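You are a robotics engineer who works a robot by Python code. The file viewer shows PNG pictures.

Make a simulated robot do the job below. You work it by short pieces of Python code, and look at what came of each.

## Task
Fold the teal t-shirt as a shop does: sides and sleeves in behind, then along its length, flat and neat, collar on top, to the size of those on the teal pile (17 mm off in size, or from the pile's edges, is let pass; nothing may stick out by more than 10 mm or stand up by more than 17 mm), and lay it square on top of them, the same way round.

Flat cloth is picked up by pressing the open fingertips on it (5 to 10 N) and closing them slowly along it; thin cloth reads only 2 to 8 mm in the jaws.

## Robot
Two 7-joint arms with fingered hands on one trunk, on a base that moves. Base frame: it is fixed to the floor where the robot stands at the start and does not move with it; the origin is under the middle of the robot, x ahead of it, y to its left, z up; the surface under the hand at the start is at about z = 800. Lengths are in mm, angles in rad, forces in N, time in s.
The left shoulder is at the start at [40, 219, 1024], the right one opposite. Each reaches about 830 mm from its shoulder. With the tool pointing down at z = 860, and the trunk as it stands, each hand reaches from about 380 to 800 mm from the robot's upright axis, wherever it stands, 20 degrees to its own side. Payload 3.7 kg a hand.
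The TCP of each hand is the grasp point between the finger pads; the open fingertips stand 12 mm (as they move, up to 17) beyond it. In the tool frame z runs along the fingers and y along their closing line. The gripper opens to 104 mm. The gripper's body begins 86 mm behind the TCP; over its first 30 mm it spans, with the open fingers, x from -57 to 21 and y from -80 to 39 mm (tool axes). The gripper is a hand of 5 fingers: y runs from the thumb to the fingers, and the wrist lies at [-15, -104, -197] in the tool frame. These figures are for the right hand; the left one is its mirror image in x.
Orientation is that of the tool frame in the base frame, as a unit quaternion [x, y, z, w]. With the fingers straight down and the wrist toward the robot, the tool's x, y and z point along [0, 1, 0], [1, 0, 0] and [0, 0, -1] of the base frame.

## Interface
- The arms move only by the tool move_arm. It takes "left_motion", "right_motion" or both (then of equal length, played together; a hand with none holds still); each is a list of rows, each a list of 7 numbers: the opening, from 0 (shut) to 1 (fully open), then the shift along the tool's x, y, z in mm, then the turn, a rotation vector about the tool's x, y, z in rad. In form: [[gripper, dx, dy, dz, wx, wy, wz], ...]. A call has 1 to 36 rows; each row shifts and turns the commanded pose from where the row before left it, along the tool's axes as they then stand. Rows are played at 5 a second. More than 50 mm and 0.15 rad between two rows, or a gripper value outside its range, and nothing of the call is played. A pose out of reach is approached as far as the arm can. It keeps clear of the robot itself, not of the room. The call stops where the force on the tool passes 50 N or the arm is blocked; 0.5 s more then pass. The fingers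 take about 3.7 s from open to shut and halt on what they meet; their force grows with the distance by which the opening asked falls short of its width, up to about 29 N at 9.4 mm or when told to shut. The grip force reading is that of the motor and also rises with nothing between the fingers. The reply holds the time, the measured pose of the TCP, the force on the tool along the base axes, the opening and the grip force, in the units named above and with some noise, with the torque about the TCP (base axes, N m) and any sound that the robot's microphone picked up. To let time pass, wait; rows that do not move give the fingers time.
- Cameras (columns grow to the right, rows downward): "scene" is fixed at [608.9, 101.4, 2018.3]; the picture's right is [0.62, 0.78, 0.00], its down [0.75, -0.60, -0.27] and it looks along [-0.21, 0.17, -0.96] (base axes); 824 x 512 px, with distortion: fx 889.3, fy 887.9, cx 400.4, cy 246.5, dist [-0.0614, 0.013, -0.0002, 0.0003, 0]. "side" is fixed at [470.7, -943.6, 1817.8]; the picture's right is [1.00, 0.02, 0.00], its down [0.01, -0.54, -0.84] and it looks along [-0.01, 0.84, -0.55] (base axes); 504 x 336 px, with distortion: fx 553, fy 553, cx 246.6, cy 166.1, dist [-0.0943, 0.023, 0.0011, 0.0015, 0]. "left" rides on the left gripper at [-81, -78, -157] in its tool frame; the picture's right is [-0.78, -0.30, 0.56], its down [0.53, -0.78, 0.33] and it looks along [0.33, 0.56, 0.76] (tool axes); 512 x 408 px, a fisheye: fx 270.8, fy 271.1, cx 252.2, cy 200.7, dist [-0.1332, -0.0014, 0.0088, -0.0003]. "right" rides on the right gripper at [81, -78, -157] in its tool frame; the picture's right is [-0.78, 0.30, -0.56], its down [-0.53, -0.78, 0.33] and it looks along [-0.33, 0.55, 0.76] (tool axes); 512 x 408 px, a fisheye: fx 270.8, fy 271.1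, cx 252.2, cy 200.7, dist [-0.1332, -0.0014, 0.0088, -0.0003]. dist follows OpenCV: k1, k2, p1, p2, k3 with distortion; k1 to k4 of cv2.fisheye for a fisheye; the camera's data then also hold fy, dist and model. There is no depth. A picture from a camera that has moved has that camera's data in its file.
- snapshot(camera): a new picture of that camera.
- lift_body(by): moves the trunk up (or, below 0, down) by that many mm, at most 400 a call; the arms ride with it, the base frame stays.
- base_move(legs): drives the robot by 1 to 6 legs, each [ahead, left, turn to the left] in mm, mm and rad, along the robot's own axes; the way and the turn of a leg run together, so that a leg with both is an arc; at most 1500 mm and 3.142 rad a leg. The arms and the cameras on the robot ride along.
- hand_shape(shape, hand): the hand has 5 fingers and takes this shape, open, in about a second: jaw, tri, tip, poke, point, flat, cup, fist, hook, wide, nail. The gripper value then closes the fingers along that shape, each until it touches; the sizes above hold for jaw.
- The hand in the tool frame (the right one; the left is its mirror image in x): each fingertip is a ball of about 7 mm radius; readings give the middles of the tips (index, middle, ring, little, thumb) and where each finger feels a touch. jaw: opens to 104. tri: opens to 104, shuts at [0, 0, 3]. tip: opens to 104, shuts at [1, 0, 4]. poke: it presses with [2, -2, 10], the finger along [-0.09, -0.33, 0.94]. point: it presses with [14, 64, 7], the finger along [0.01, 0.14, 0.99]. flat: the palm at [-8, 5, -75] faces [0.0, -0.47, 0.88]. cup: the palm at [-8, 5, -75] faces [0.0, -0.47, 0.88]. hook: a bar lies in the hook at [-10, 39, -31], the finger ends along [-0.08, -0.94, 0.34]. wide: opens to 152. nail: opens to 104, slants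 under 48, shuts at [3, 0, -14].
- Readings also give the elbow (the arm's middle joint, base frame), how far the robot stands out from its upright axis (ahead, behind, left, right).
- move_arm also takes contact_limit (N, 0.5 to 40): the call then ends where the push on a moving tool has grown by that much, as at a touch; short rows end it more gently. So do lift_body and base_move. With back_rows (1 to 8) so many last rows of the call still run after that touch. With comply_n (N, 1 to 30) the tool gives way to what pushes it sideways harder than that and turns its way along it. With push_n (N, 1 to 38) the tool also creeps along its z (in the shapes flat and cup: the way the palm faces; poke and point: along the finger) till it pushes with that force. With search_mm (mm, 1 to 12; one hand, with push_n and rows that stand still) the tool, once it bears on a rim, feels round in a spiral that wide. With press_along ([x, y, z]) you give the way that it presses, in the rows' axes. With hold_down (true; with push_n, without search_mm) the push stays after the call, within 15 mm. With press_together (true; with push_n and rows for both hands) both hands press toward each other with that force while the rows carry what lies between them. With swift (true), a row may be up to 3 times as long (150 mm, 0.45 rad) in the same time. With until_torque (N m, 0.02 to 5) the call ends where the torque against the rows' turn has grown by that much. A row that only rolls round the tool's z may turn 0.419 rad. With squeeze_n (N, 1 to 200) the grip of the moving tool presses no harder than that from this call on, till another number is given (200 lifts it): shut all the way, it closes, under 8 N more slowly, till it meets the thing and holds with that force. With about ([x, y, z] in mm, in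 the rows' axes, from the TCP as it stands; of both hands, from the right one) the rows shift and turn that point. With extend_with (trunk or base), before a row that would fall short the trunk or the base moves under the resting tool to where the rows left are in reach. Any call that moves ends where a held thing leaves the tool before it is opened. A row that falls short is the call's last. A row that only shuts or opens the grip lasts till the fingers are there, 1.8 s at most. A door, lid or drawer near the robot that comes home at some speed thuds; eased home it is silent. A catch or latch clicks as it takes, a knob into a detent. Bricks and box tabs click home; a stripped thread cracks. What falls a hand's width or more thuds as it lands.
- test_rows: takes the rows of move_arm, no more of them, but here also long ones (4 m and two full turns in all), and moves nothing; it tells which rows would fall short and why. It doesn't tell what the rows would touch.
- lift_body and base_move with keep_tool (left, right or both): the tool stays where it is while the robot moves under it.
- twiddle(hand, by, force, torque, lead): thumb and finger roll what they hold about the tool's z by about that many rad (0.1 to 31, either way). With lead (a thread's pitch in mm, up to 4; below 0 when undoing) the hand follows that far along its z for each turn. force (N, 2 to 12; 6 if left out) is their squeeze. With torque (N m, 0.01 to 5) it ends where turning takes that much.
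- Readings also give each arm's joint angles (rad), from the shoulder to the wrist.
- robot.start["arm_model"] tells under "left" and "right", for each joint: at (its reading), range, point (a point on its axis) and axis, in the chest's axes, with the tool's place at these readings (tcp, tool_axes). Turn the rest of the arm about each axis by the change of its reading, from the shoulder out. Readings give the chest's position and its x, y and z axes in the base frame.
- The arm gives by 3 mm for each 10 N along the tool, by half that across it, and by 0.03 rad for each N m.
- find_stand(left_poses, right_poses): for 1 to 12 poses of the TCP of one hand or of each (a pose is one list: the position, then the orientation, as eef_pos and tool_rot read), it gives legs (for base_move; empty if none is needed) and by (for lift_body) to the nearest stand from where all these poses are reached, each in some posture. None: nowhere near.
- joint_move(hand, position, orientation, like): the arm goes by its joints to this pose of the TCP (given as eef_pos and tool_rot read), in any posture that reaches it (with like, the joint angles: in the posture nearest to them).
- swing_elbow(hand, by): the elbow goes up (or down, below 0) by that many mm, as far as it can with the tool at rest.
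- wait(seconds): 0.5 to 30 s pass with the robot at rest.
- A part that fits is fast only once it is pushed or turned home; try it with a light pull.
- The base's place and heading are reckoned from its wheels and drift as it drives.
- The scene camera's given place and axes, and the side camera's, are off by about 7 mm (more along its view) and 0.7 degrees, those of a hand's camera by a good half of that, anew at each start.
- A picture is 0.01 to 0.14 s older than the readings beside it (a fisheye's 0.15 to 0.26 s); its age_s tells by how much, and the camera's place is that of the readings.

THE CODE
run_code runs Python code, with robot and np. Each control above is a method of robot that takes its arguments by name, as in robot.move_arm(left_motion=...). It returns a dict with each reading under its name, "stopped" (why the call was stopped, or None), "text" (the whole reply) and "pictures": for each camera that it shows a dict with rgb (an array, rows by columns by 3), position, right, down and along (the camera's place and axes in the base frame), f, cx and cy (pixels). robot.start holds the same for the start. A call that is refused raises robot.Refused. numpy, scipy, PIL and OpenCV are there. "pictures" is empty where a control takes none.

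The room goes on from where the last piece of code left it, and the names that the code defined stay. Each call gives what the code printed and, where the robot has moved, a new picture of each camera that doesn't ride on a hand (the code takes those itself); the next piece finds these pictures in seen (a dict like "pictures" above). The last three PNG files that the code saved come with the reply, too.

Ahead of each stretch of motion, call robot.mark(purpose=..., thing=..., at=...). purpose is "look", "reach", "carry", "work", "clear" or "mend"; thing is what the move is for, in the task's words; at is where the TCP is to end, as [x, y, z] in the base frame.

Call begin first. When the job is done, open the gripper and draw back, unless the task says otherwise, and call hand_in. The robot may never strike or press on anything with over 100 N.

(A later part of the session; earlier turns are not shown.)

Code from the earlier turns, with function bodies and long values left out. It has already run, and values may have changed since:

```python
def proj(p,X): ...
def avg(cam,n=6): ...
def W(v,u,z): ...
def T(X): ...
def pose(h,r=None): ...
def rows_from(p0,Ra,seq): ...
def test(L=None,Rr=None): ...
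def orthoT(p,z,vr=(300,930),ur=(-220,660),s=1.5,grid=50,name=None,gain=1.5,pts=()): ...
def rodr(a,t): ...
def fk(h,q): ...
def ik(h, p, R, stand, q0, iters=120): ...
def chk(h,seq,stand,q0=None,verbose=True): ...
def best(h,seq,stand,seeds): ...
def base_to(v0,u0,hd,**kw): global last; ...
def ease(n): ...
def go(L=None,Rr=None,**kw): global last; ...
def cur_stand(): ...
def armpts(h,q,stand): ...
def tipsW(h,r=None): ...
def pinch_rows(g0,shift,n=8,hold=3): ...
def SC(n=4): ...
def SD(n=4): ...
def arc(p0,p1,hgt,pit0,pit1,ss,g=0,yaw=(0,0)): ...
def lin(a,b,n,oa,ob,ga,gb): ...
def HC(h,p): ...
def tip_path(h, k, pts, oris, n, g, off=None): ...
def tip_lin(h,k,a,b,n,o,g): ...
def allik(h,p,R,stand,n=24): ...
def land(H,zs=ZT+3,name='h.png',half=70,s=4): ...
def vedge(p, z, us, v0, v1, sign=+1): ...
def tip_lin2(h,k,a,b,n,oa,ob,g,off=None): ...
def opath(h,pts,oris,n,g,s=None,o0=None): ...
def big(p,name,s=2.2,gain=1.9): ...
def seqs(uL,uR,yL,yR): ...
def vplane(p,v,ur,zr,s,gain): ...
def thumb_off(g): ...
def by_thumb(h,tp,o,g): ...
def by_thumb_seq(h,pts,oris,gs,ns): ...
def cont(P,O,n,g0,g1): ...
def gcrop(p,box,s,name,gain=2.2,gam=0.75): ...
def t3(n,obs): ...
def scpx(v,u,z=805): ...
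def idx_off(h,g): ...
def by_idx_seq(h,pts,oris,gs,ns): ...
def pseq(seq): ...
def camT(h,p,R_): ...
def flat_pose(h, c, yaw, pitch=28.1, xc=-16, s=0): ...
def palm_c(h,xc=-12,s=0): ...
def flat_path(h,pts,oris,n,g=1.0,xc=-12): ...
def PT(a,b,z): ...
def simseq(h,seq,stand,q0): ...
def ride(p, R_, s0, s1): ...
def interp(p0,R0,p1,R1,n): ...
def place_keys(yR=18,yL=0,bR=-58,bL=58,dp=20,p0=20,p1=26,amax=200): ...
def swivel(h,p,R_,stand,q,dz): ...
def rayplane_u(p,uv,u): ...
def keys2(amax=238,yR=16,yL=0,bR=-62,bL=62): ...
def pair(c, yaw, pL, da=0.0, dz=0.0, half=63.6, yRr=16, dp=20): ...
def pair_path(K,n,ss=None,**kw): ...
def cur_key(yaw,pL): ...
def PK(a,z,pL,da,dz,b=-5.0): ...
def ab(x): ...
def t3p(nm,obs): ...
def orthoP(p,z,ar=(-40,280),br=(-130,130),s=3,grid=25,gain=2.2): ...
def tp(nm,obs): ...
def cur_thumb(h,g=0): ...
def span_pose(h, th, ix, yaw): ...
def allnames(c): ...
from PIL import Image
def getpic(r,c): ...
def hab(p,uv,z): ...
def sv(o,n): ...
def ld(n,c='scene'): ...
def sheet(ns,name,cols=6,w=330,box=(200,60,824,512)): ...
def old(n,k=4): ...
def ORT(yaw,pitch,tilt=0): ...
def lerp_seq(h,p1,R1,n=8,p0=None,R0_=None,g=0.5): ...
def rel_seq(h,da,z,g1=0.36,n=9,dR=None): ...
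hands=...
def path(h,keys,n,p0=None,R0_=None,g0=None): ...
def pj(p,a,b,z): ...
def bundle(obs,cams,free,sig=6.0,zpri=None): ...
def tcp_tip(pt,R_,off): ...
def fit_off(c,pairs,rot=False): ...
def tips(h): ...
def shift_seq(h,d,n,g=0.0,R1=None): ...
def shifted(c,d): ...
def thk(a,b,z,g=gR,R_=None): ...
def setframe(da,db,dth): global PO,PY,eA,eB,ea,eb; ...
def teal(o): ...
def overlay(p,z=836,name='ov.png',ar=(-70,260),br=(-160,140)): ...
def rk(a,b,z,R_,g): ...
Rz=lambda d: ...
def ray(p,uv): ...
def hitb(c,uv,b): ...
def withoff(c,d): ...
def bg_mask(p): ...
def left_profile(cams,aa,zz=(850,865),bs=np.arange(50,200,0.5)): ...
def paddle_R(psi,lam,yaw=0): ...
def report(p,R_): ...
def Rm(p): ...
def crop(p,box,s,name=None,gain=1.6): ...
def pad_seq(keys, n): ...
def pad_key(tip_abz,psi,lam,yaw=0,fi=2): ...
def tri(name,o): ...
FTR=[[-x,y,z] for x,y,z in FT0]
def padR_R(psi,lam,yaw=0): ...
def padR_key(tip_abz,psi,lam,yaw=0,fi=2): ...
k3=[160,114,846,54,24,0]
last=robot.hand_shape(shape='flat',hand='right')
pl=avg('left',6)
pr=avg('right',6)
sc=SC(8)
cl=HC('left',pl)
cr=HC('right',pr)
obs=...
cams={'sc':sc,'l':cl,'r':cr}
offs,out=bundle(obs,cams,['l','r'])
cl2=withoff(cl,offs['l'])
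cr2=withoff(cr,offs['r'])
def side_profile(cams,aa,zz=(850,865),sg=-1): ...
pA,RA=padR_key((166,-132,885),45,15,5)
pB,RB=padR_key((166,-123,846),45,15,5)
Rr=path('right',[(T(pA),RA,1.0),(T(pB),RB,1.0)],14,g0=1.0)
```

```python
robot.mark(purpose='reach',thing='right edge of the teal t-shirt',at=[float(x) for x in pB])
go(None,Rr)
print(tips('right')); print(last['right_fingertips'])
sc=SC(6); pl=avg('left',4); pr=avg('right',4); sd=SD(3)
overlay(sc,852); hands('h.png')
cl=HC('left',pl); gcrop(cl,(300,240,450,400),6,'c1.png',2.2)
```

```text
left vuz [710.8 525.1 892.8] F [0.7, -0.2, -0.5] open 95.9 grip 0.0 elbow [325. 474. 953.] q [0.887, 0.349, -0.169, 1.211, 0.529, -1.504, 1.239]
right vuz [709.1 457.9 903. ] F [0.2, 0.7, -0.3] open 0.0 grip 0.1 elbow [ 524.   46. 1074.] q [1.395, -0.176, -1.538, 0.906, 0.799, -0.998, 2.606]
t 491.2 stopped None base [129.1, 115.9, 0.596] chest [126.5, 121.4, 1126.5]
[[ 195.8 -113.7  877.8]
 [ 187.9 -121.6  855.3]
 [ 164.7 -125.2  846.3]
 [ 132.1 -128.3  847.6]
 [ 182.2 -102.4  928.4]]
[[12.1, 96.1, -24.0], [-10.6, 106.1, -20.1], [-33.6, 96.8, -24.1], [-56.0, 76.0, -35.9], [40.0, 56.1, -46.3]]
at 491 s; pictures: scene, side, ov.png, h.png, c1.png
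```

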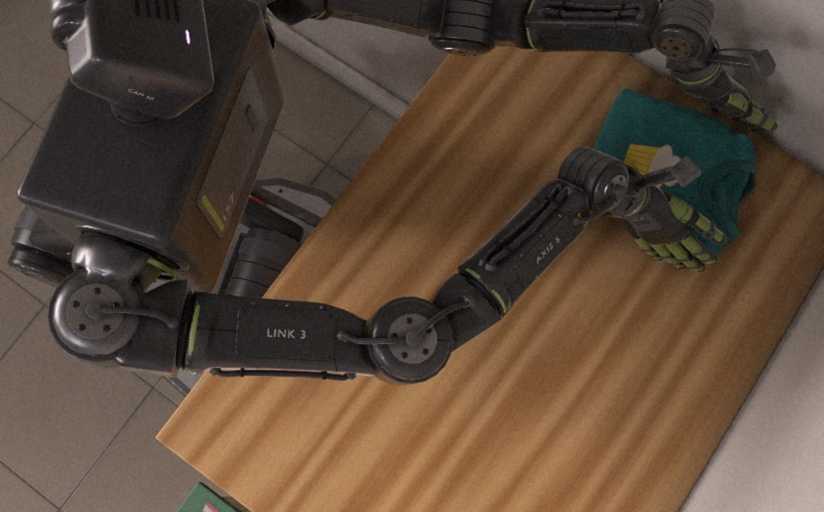

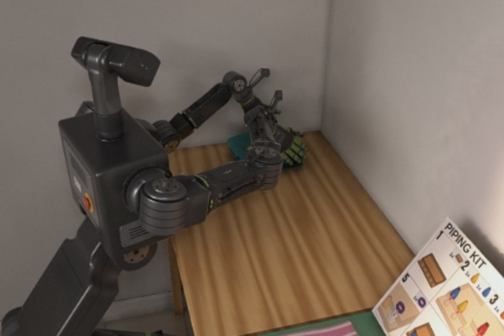

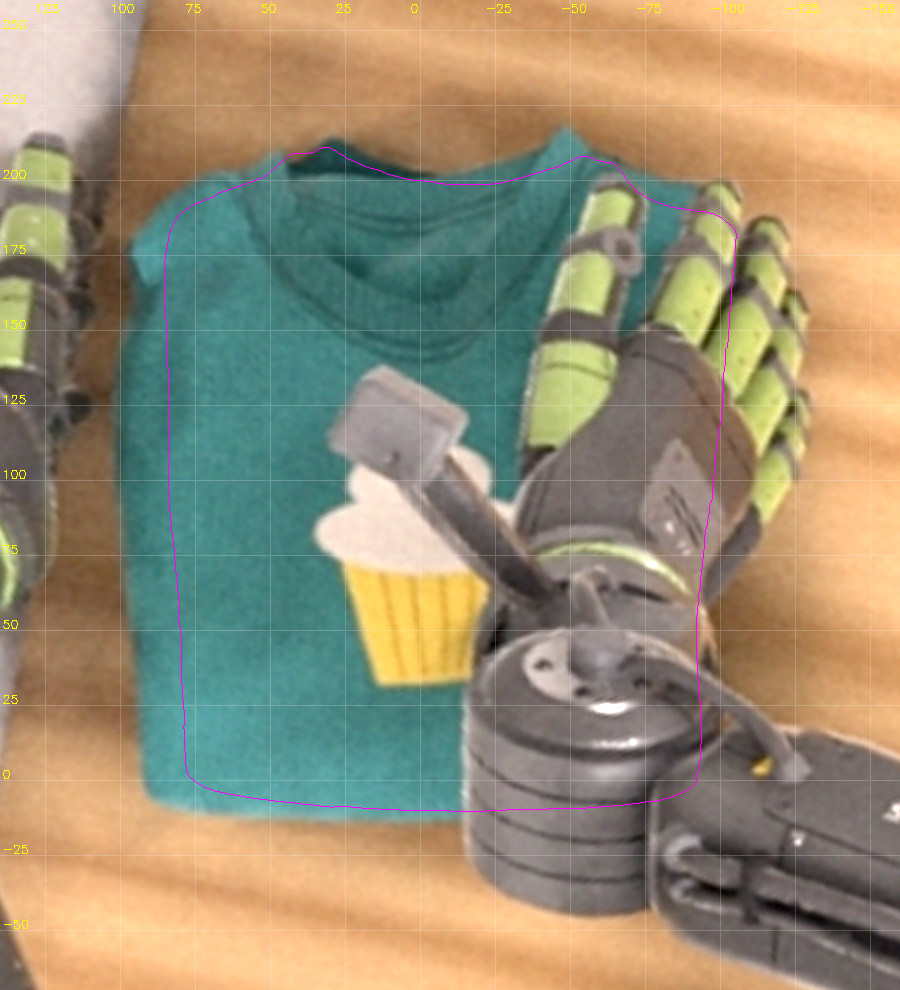

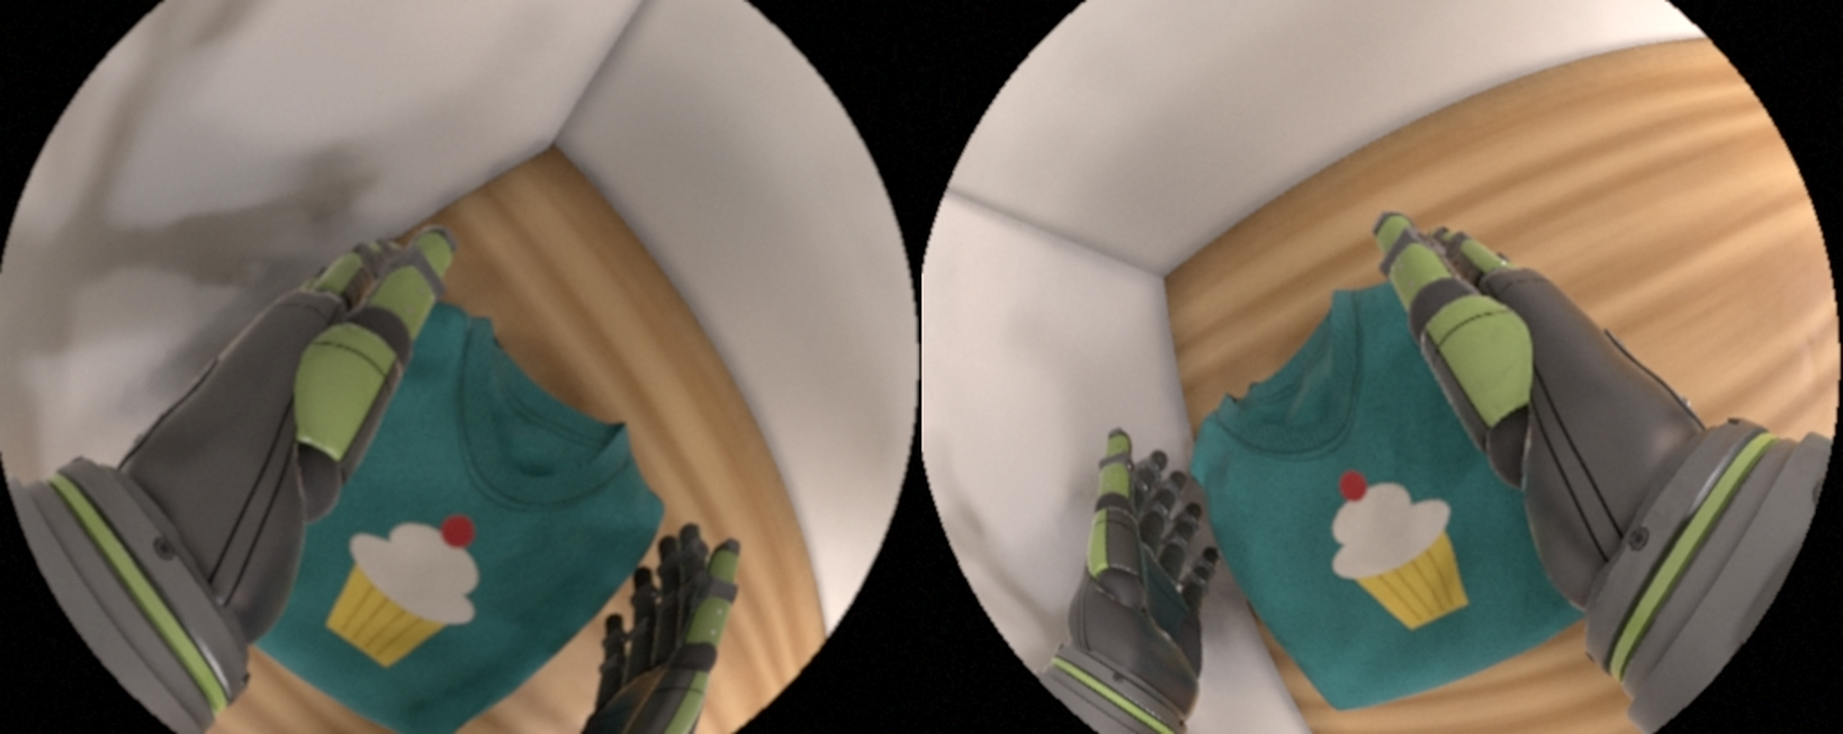

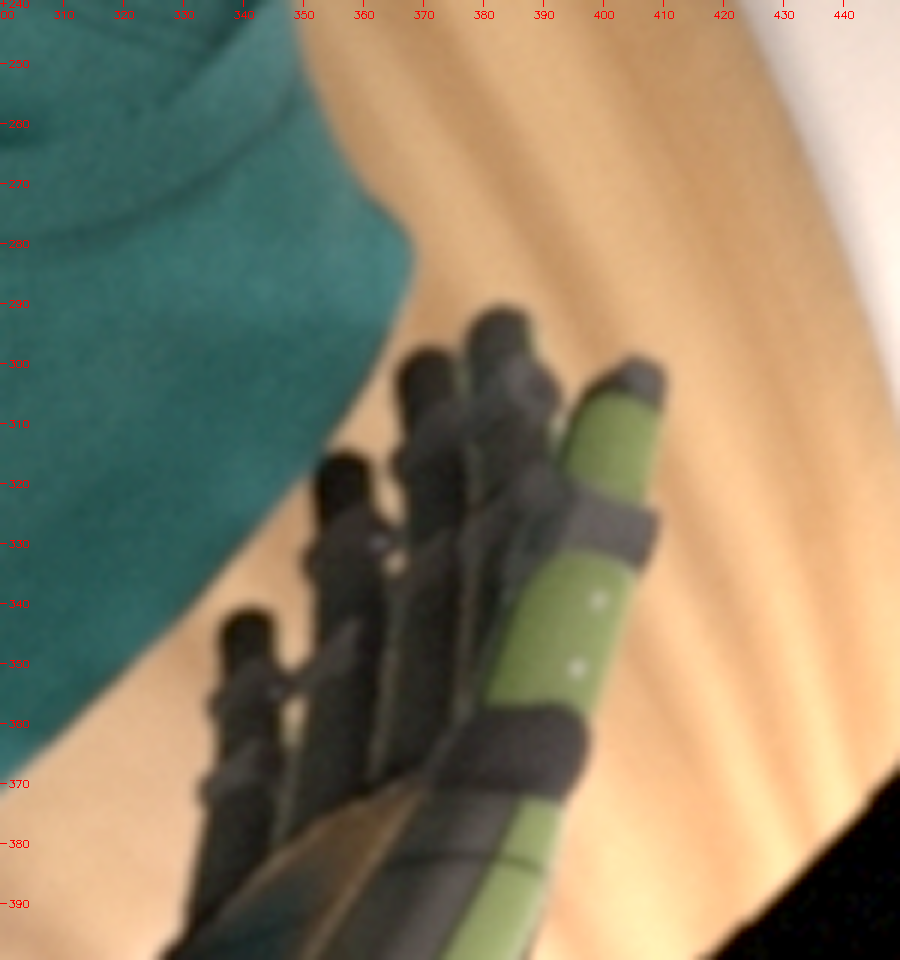

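```python
cl2=withoff(cl,offs['l'])
for t in tips('right'): print(t,pj(cl2,*t),pj(sc,*t),pj(sd,*t))
gcrop(sc,(650,215,740,285),11,'c1.png',2.6)
```

```text
[ 195.8 -113.7  877.8] [393.9 293.2] [716.3 265.1] [307.9 148.4]
[ 187.9 -121.6  855.3] [381.9 301.1] [703.3 272. ] [306.7 155.9]
[ 164.7 -125.2  846.3] [367.5 319.1] [684.4 269.1] [301.  160.4]
[ 132.1 -128.3  847.6] [351.8 344.4] [661.6 261.4] [292.9 162.8]
[ 182.2 -102.4  928.4] [413.  304.9] [722.5 243.3] [303.5 134.3]
at 491 s; pictures: c1.png
```

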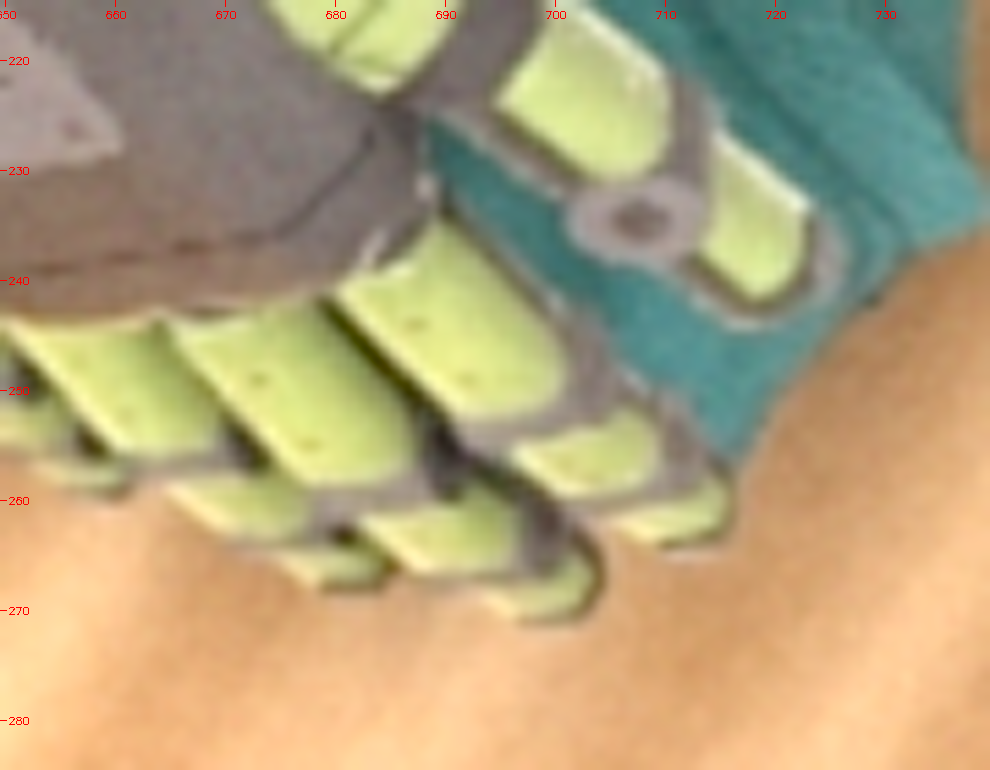

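```python
tt=tips('right')
for i,(n,a_,b_) in enumerate([('index',(712,260),(382.5,295.5)),('middle',(699.5,267),(370.7,302)),('ring',(680.5,264),(356.7,319.5)),('little',(657.5,255.8),(340.7,345.5))]):
    X=tri(n,[(sc,a_),(cl2,b_)]); print('   told-true',np.round(tt[i]-X,1))
```

```text
index [ 189.1 -106.8  870.4] [array([-0.6, -0.1]), array([ 0.5, -0.7])]
   told-true [ 6.7 -6.9  7.4]
middle [ 182.  -114.1  846.8] [array([-0.5, -0.1]), array([ 0.4, -0.5])]
   told-true [ 5.9 -7.5  8.5]
ring [ 158.7 -117.6  838.3] [array([-0.2, -0.1]), array([ 0.2, -0.2])]
   told-true [ 6.  -7.6  8. ]
little [ 125.1 -120.7  841.1] [array([-0.2, -0.1]), array([ 0.3, -0.2])]
   told-true [ 7.  -7.6  6.5]
at 491 s; pictures: none, as the robot has not moved
```

```python
sd=SD(10); pr=avg('right',6); cr=HC('right',pr)
gcrop(sd,(275,120,320,175),18,'c1.png',3.0); gcrop(cr,(150,150,330,360),5,'c2.png',2.0)
```

```text
at 491 s; pictures: c1.png, c2.png
```

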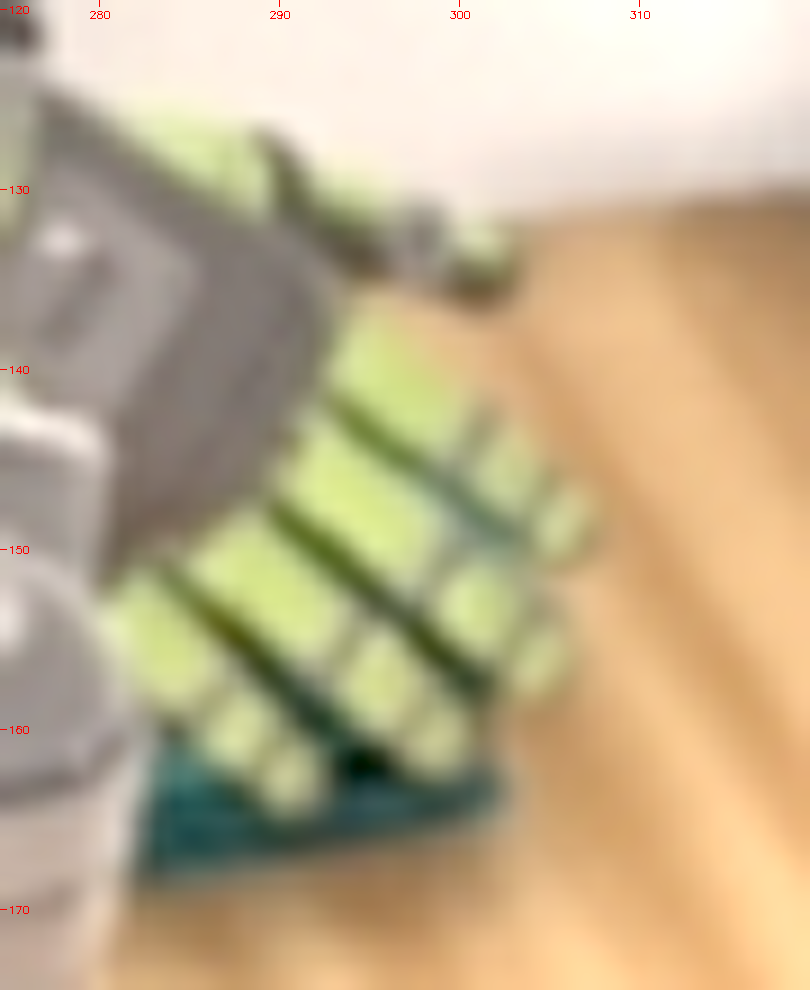

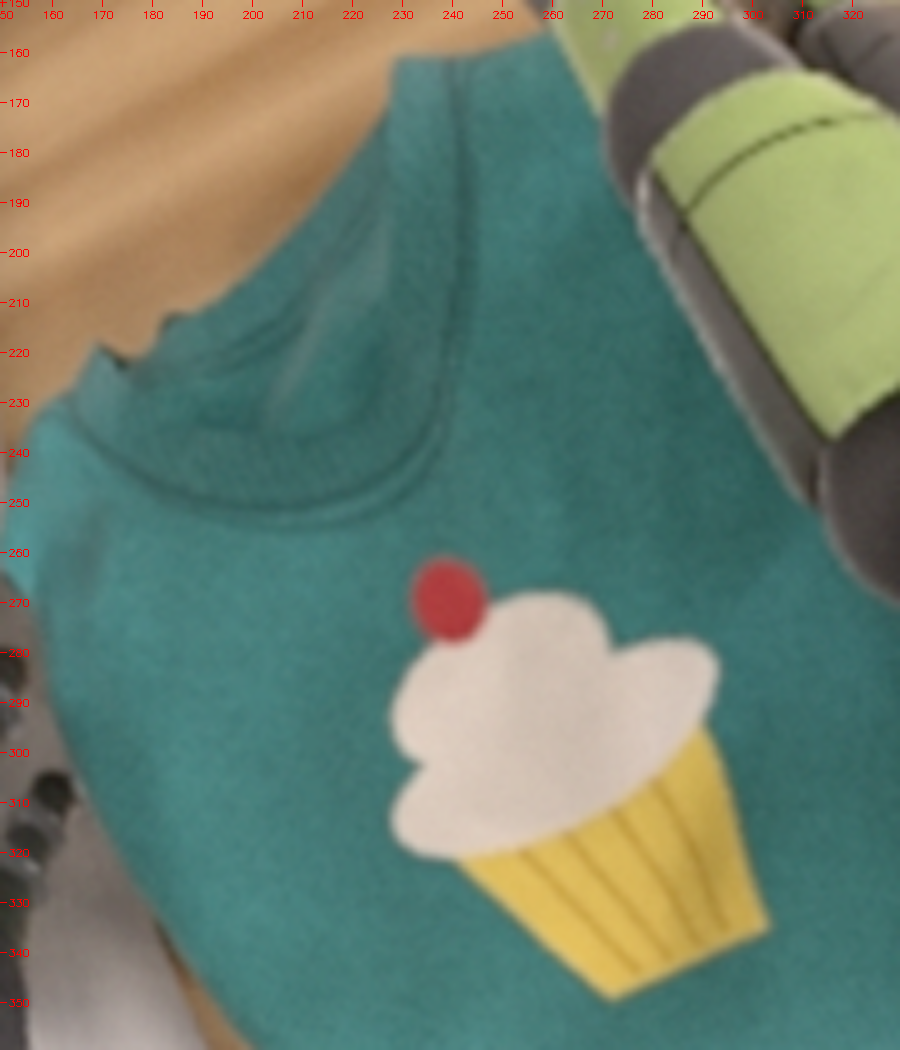

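```python
for i,(n,a_,b_) in enumerate([('index',(712,260),(305.5,148.3)),('middle',(699.5,267),(304.2,155.9)),('ring',(680.5,264),(298.6,160.5)),('little',(657.5,255.8),(290.5,162.8))]):
    X=tri(n,[(sc,a_),(sd,b_)]); print('   told-true',np.round(tt[i]-X,1))
prs=[(out['cupBL'],(272.0,349.8)),(out['cupBR'],(303.7,334.8)),(out['cupTL'],(240.3,321.2)),(out['cupTR'],(289.7,294.3)),(out['notchL'],(234.5,302.5)),(out['notchR'],(271.7,280.5)),(out['cherry'],(239.3,269.5)),(out['neckL'],(169,218))]
cr2=fit_off(cr,prs)
tri('neckR',[(sc,(740.0,234.2)),(cr2,(228.3,160.7)),(cl2,(347.3,234.3))])
tri('neckR lr',[(cr2,(228.3,160.7)),(cl2,(347.3,234.3))])
```

```text
index [ 188.6 -109.6  877.7] [array([0.2, 0.2]), array([-0.1, -0. ])]
   told-true [ 7.2 -4.1  0.1]
middle [ 181.1 -116.9  854.4] [array([0.1, 0.1]), array([-0., -0.])]
   told-true [ 6.8 -4.7  0.9]
ring [ 158.  -120.3  844.9] [array([0.2, 0.3]), array([-0.1, -0. ])]
   told-true [ 6.7 -4.9  1.4]
little [ 125.1 -123.4  846.9] [array([0.4, 0.5]), array([-0.3, -0. ])]
   told-true [ 7.  -4.9  0.7]
off abz [-5.9  7.9  2.7] res [-1.  -0.8 -0.3 -0.   0.4  0.3  0.3 -0.6 -0.2  0.1  0.8  0.5  0.   0.9
 -0.5 -0.5]
neckR [220.5 -43.7 842.5] [array([ 0.6, -0.3]), array([1.1, 0.6]), array([ 0.5, -0.3])]
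neckR lr [220.1 -43.3 843.8] [array([0.3, 0.7]), array([ 0.7, -0.5])]
at 491 s; pictures: none, as the robot has not moved
```

```python
def padR_seq(keys,n):
    from scipy.interpolate import PchipInterpolator as PI
    K=np.array(keys,float); d=np.r_[0,np.cumsum(np.linalg.norm(np.diff(K*[1,1,1,1.5,1.5,1.5],axis=0),axis=1))]; d/=d[-1]
    f=PI(d,K,axis=0); ss=np.linspace(0,1,n+1)[1:]; ss=0.5*ss+0.5*(1-np.cos(np.pi*ss))/2
    return [padR_key(f(s)[:3],*f(s)[3:])+(1.0,) for s in ss]
r0=[166,-123,846,45,15,5]; r1=[165,-110,848.5,45,15,2]; r2=[162,-96,848.5,45,15,1]
k4=[158,96,846,54,24,0]
Rr=padR_seq([r0,r1,r2],9); L=pad_seq([k3,k4],9)
test(L,Rr)
p_,R_=Rr[-1][:2]; print([list(np.round(ab(T(p_+R_.apply(t))))) for t in last['right_fingertips']])
print(ab(T(p_+R_.apply([81,-78,-157])))); p_,R_=L[-1][:2]; print(ab(T(p_+R_.apply([-81,-78,-157]))))
```

```text
every row is in reach
left fingertips at the last pose, as now bent (base frame): [[548.0, 784.0, 872.0], [535.0, 787.0, 852.0], [513.0, 779.0, 847.0], [484.0, 760.0, 854.0], [555.0, 764.0, 922.0]]
right fingertips at the last pose, as now bent (base frame): [[627.0, 630.0, 881.0], [623.0, 619.0, 858.0], [604.0, 607.0, 850.0], [575.0, 591.0, 851.0], [610.0, 634.0, 932.0]]
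[[np.float64(193.0), np.float64(-88.0), np.float64(881.0)], [np.float64(184.0), np.float64(-96.0), np.float64(858.0)], [np.float64(161.0), np.float64(-97.0), np.float64(849.0)], [np.float64(128.0), np.float64(-98.0), np.float64(850.0)], [np.float64(180.0), np.float64(-76.0), np.float64(931.0)]]
[  88.2  -71.8 1084.5]
[ 122.2   30.4 1082.9]
at 491 s; pictures: scene, side
```

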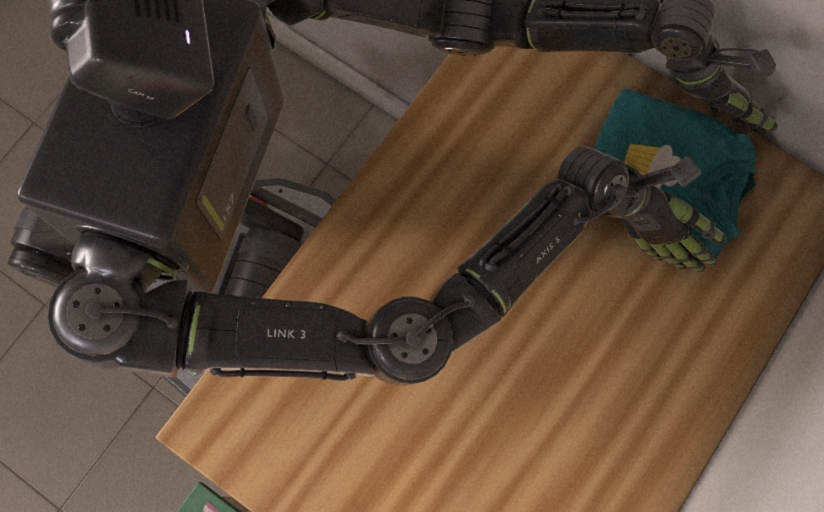

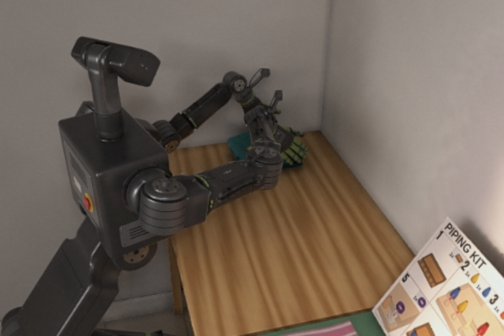

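```python
r1=[176,-112,848,45,14,3]; r2=[174,-96,848,45,14,3]
Rr=padR_seq([r0,r1,r2],9)
r=robot.test_rows(left_motion=rows_from(*pose('left'),L),right_motion=rows_from(*pose('right'),Rr)); print(r['text'])
if 'every row is in reach' in r['text']:
    robot.mark(purpose='work',thing='shoulders of the teal t-shirt',at=[float(x) for x in Rr[-1][0]])
    go(L,Rr)
    print(tips('left')); print(tips('right')); print([l for l in last['text'].split('\n') if 'touch' in l])
    sc=SC(6); pl=avg('left',4); pr=avg('right',4); sd=SD(3)
    overlay(sc,852); hands('h.png')
```

```text
every row is in reach
left fingertips at the last pose, as now bent (base frame): [[548.0, 784.0, 872.0], [535.0, 787.0, 852.0], [513.0, 779.0, 847.0], [484.0, 760.0, 854.0], [555.0, 764.0, 922.0]]
right fingertips at the last pose, as now bent (base frame): [[638.0, 635.0, 880.0], [634.0, 625.0, 858.0], [615.0, 612.0, 849.0], [587.0, 596.0, 851.0], [621.0, 639.0, 932.0]]
left vuz [711.5 506.7 892.7] F [0.1, 0.4, -0.4] open 95.9 grip 0.1 elbow [325. 466. 947.] q [0.867, 0.326, -0.182, 1.26, 0.51, -1.522, 1.279]
right vuz [715.1 488.2 906.2] F [0.5, 0.6, -0.2] open 0.0 grip 0.0 elbow [ 493.   89. 1078.] q [1.396, -0.346, -1.504, 0.62, 0.822, -0.941, 2.525]
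t 493.4 stopped None base [129.1, 115.9, 0.596] chest [126.4, 121.5, 1126.5]
[[191.9  85.9 872.6]
 [181.7  95.3 852.6]
 [158.7  97.3 848.1]
 [123.8  95.2 855.3]
 [189.5  65.6 921.1]]
[[205.1 -87.  880.6]
 [197.  -94.5 858. ]
 [175.  -97.3 848.9]
 [141.1 -99.3 850.1]
 [191.7 -75.7 931.3]]
[]
at 493 s; pictures: scene, side, ov.png, h.png
```

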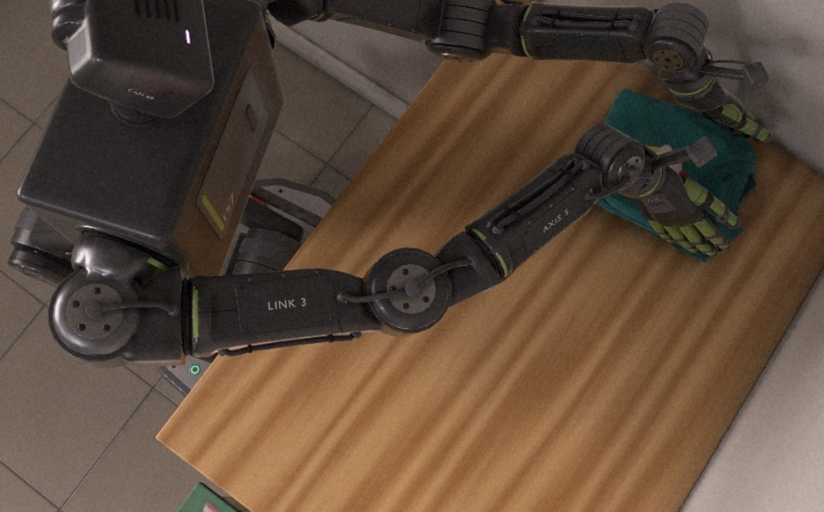

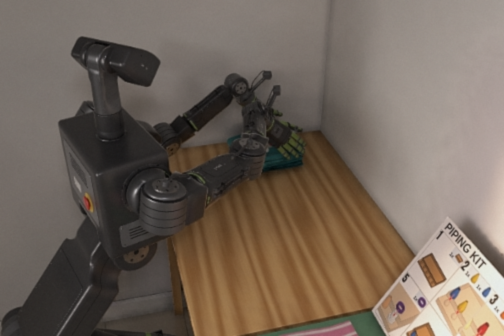

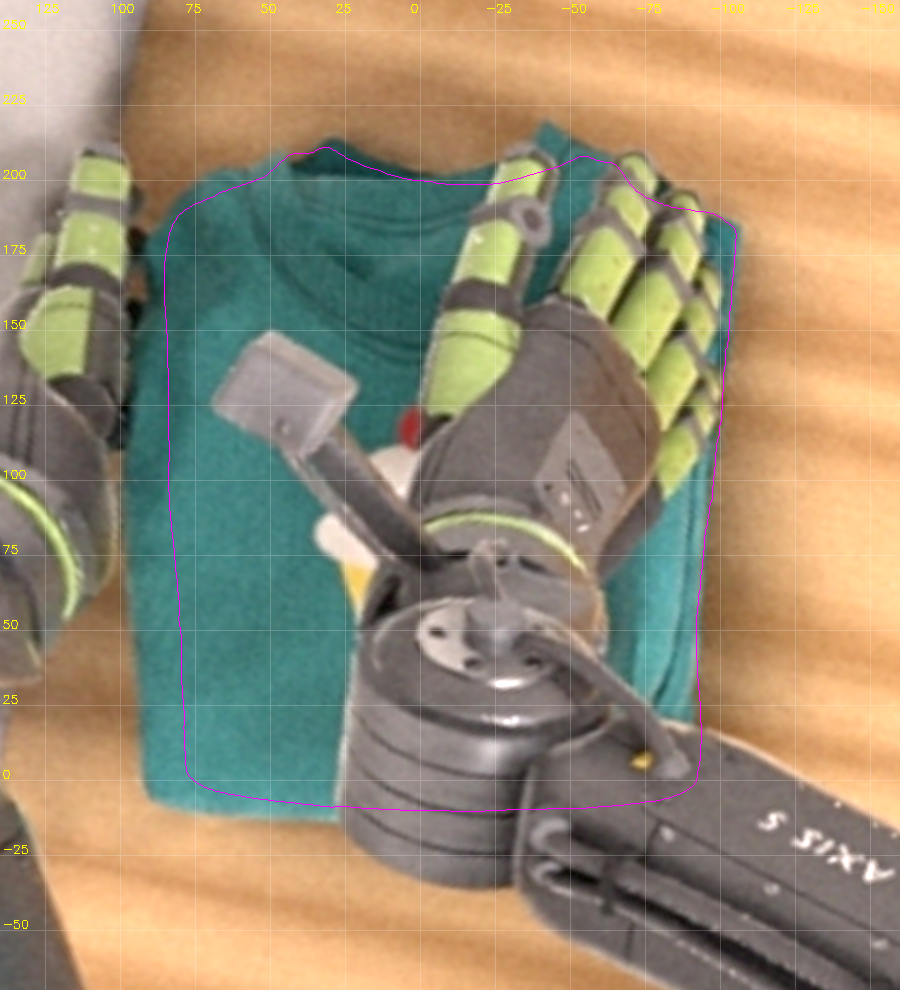

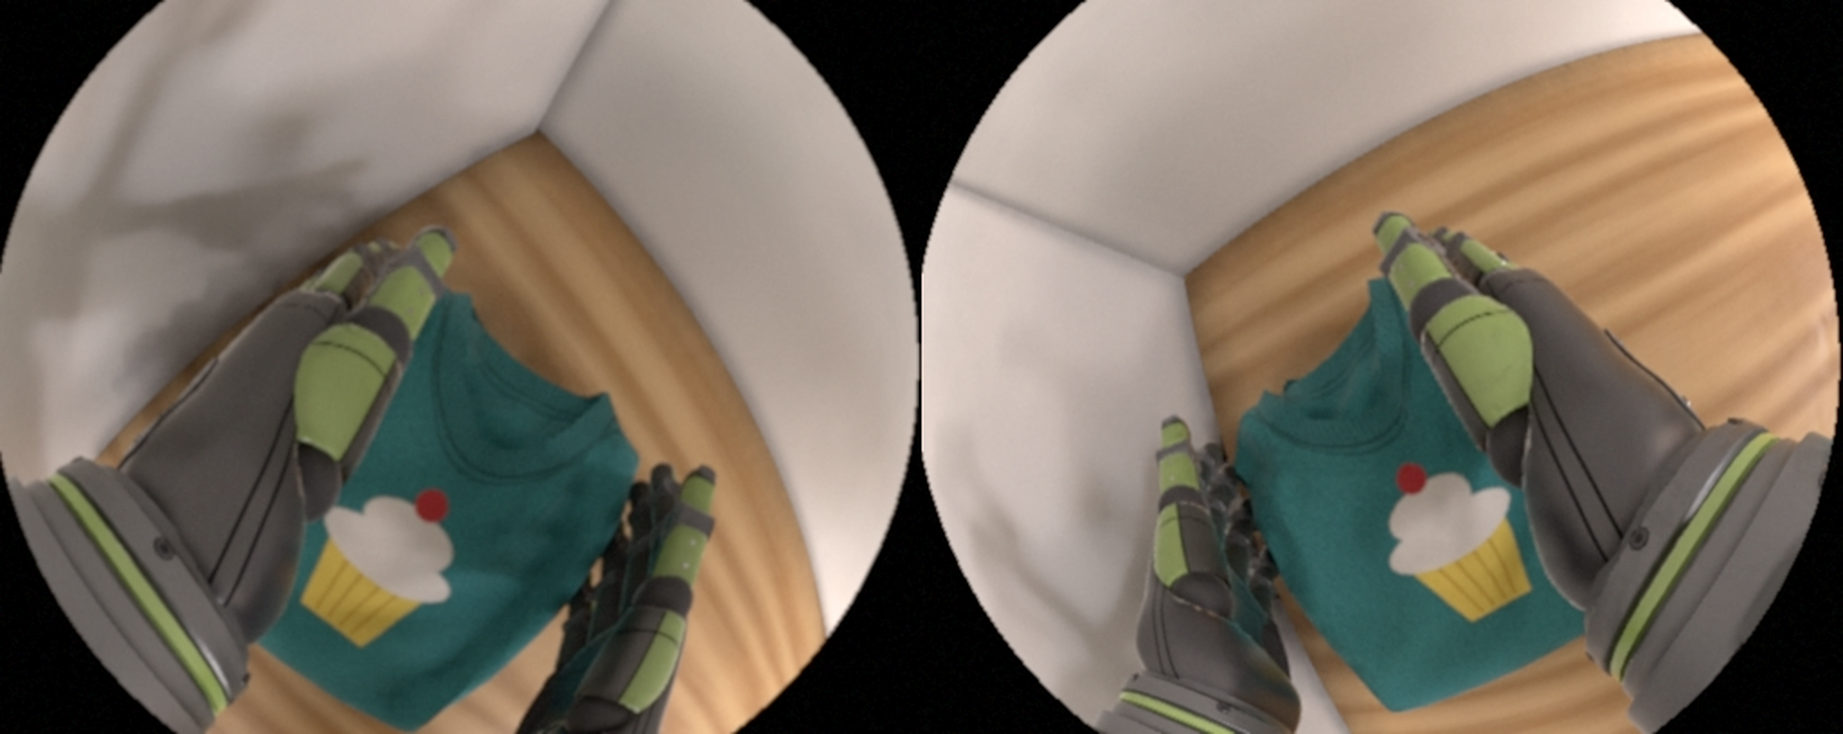

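```python
k5=[157,91,846.5,54,24,0]; r3=[173,-93.5,848.5,45,14,3]
k6=[150,114,850,54,22,0]; r4=[166,-122,852,45,13,3]
L=pad_seq([k4,k5],3); Rr=padR_seq([r2,r3],3)
L+= [L[-1]]*1+pad_seq([k5,k6],7); Rr+=[Rr[-1]]*1+padR_seq([r3,r4],7)
r=robot.test_rows(left_motion=rows_from(*pose('left'),L),right_motion=rows_from(*pose('right'),Rr)); print(r['text'])
if 'every row is in reach' in r['text']:
    go(L,Rr)
    print(tips('left')); print(tips('right')); print([l for l in last['text'].split('\n') if 'touch' in l])
    sc=SC(6); pl=avg('left',4); pr=avg('right',4); sd=SD(3)
    overlay(sc,852); hands('h.png')
```

```text
every row is in reach
left fingertips at the last pose, as now bent (base frame): [[532.0, 797.0, 876.0], [520.0, 799.0, 855.0], [498.0, 791.0, 850.0], [469.0, 773.0, 858.0], [539.0, 779.0, 926.0]]
right fingertips at the last pose, as now bent (base frame): [[642.0, 607.0, 884.0], [638.0, 597.0, 861.0], [620.0, 585.0, 852.0], [591.0, 568.0, 854.0], [626.0, 610.0, 936.0]]
left vuz [699.9 525.1 899.5] F [0.7, 0.2, -0.7] open 95.9 grip 0.1 elbow [317. 476. 948.] q [0.862, 0.361, -0.131, 1.26, 0.564, -1.539, 1.244]
right vuz [711.  459.4 911.9] F [0.5, 0.7, -0.5] open 0.0 grip 0.1 elbow [ 524.   46. 1072.] q [1.389, -0.178, -1.503, 0.911, 0.768, -1.016, 2.642]
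t 496.1 stopped None base [129.1, 115.9, 0.596] chest [126.4, 121.4, 1126.5]
[[184.  105.3 876.2]
 [173.8 113.9 855.8]
 [150.9 115.7 851.1]
 [115.9 113.8 858.3]
 [181.4  87.1 925.5]]
[[ 195.6 -113.9  884.4]
 [ 187.5 -120.8  861.7]
 [ 165.4 -123.4  852.6]
 [ 131.5 -125.4  853.9]
 [ 182.4 -103.7  935.4]]
[]
at 496 s; pictures: scene, side, ov.png, h.png
```

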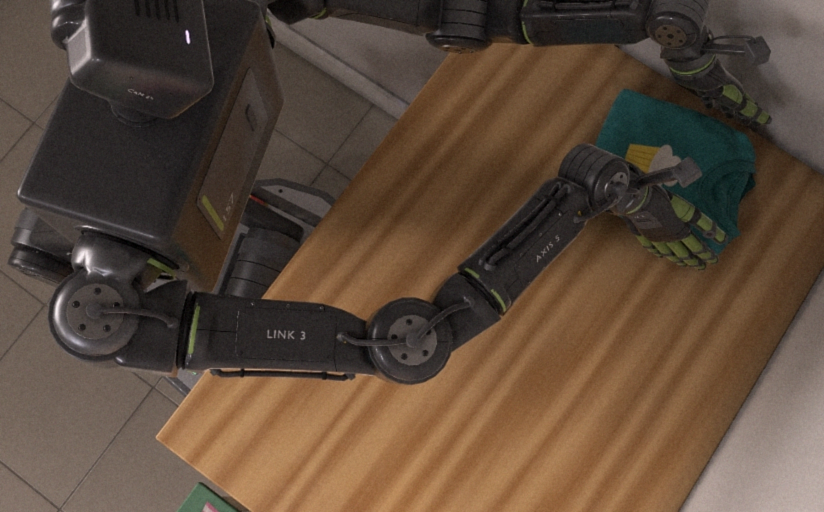

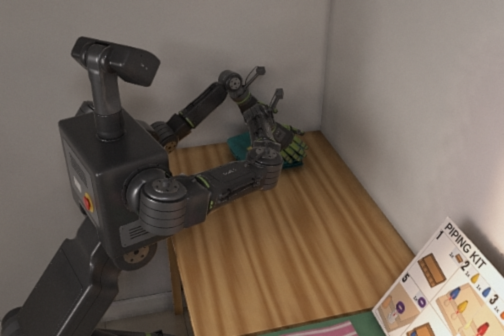

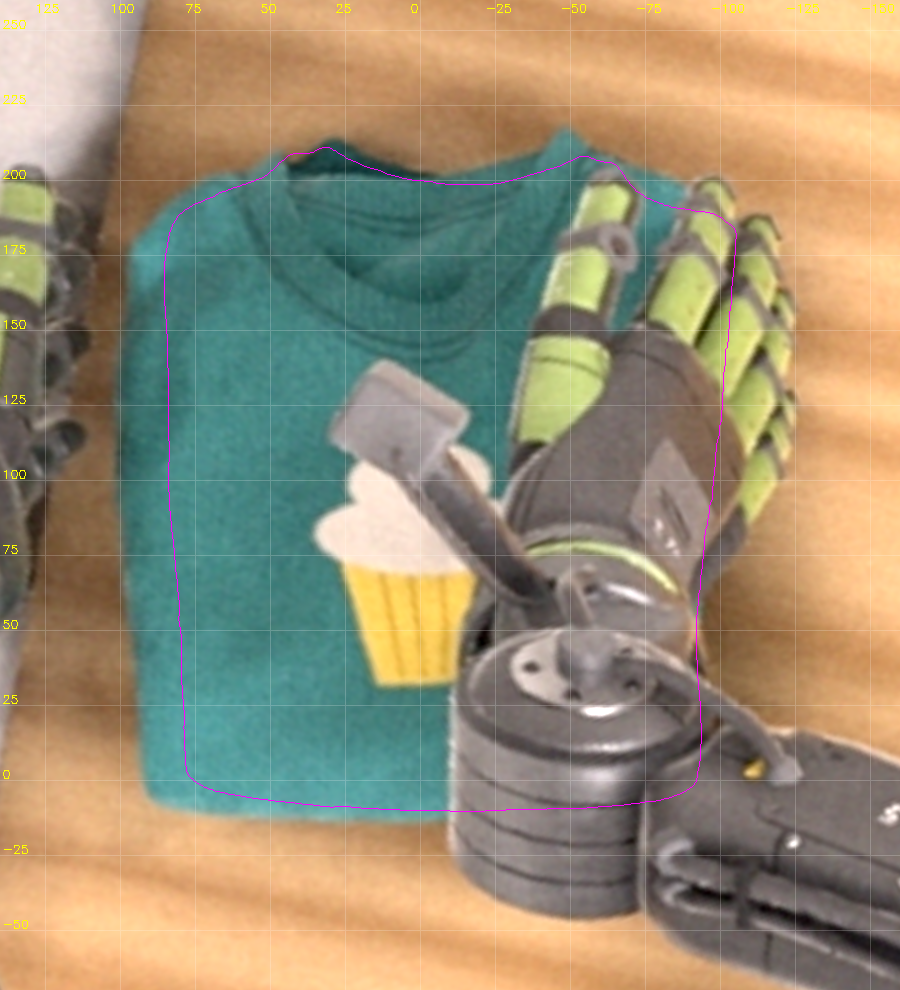

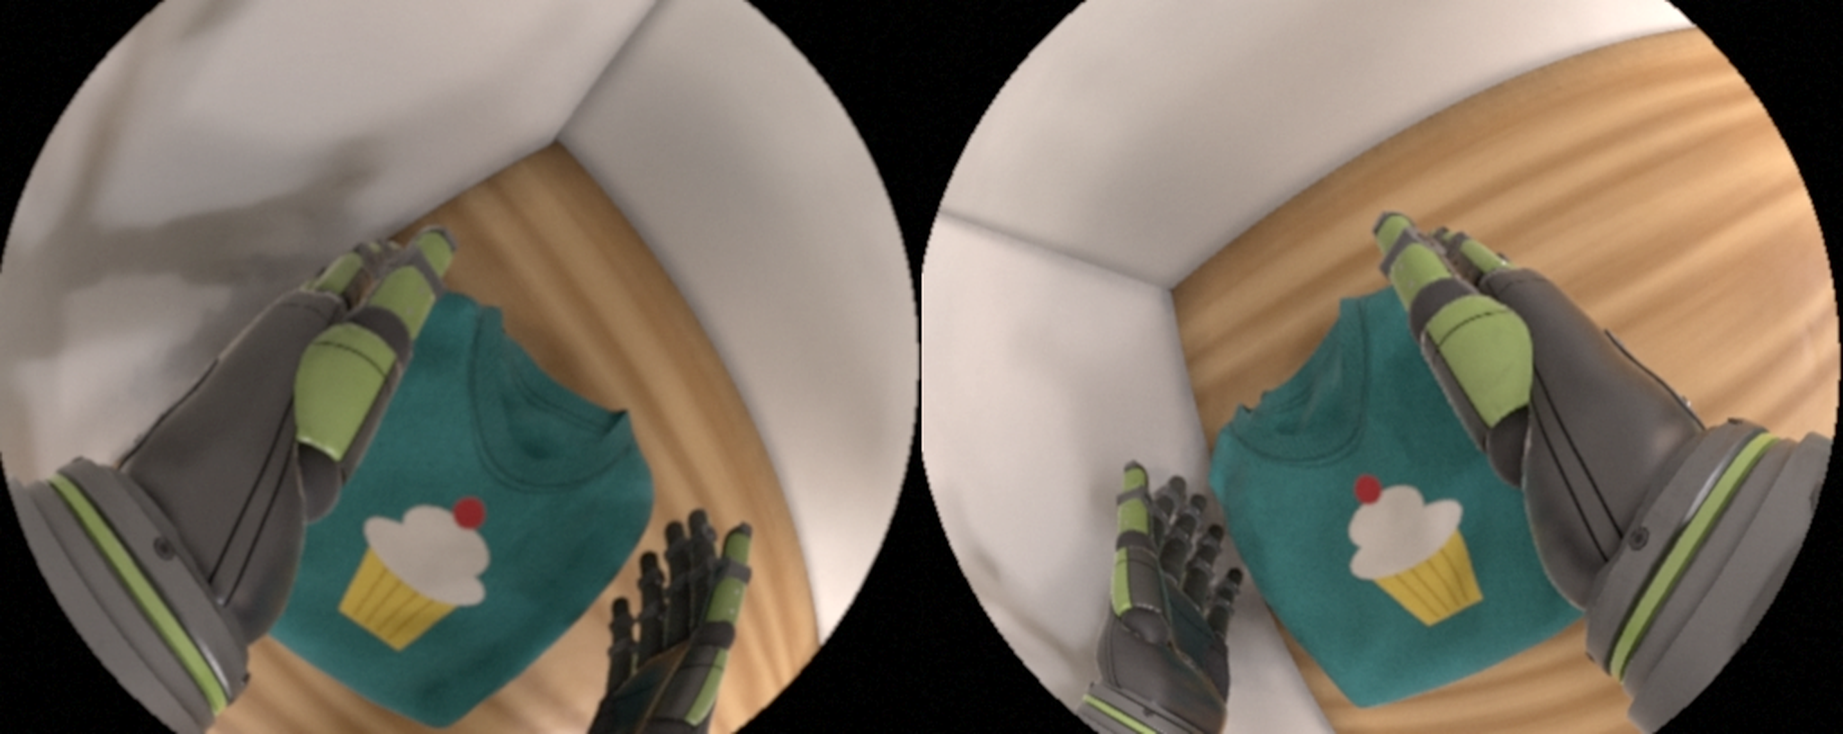

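```python
pl=avg('left',6); cl=HC('left',pl); cl2=withoff(cl,offs['l'])
side_profile({'l':cl2},[20,40,60,80,100,120,140,160,175,190])
left_profile({'sc':sc},[0,20,40,60,80,100,120,140,160,175],zz=(850,865))
o1=np.array(orthoP(cl2,852,ar=(-40,250),br=(-130,110))); Image.fromarray(o1).save('c1.png')
gcrop(cl,(290,200,420,380),6,'c2.png',2.2)
```

```text
20 l -88.0/-78.5
40 l -91.0/-80.5
60 l -94.0/-84.5
80 l -96.0/-86.0
100 l -97.0/-87.5
120 l -98.5/-89.0
140 l -99.5/-89.5
160 l -98.0/-88.0
175 l -95.5/-84.5
190 l -87.0/-71.5
0 sc 93/85
20 sc 94/86
40 sc 96/88
60 sc 98/90
80 sc 100/92
100 sc 102/93
120 sc 101/93
140 sc 100/92
160 sc 98/90
175 sc 98/88
at 496 s; pictures: c1.png, c2.png
```

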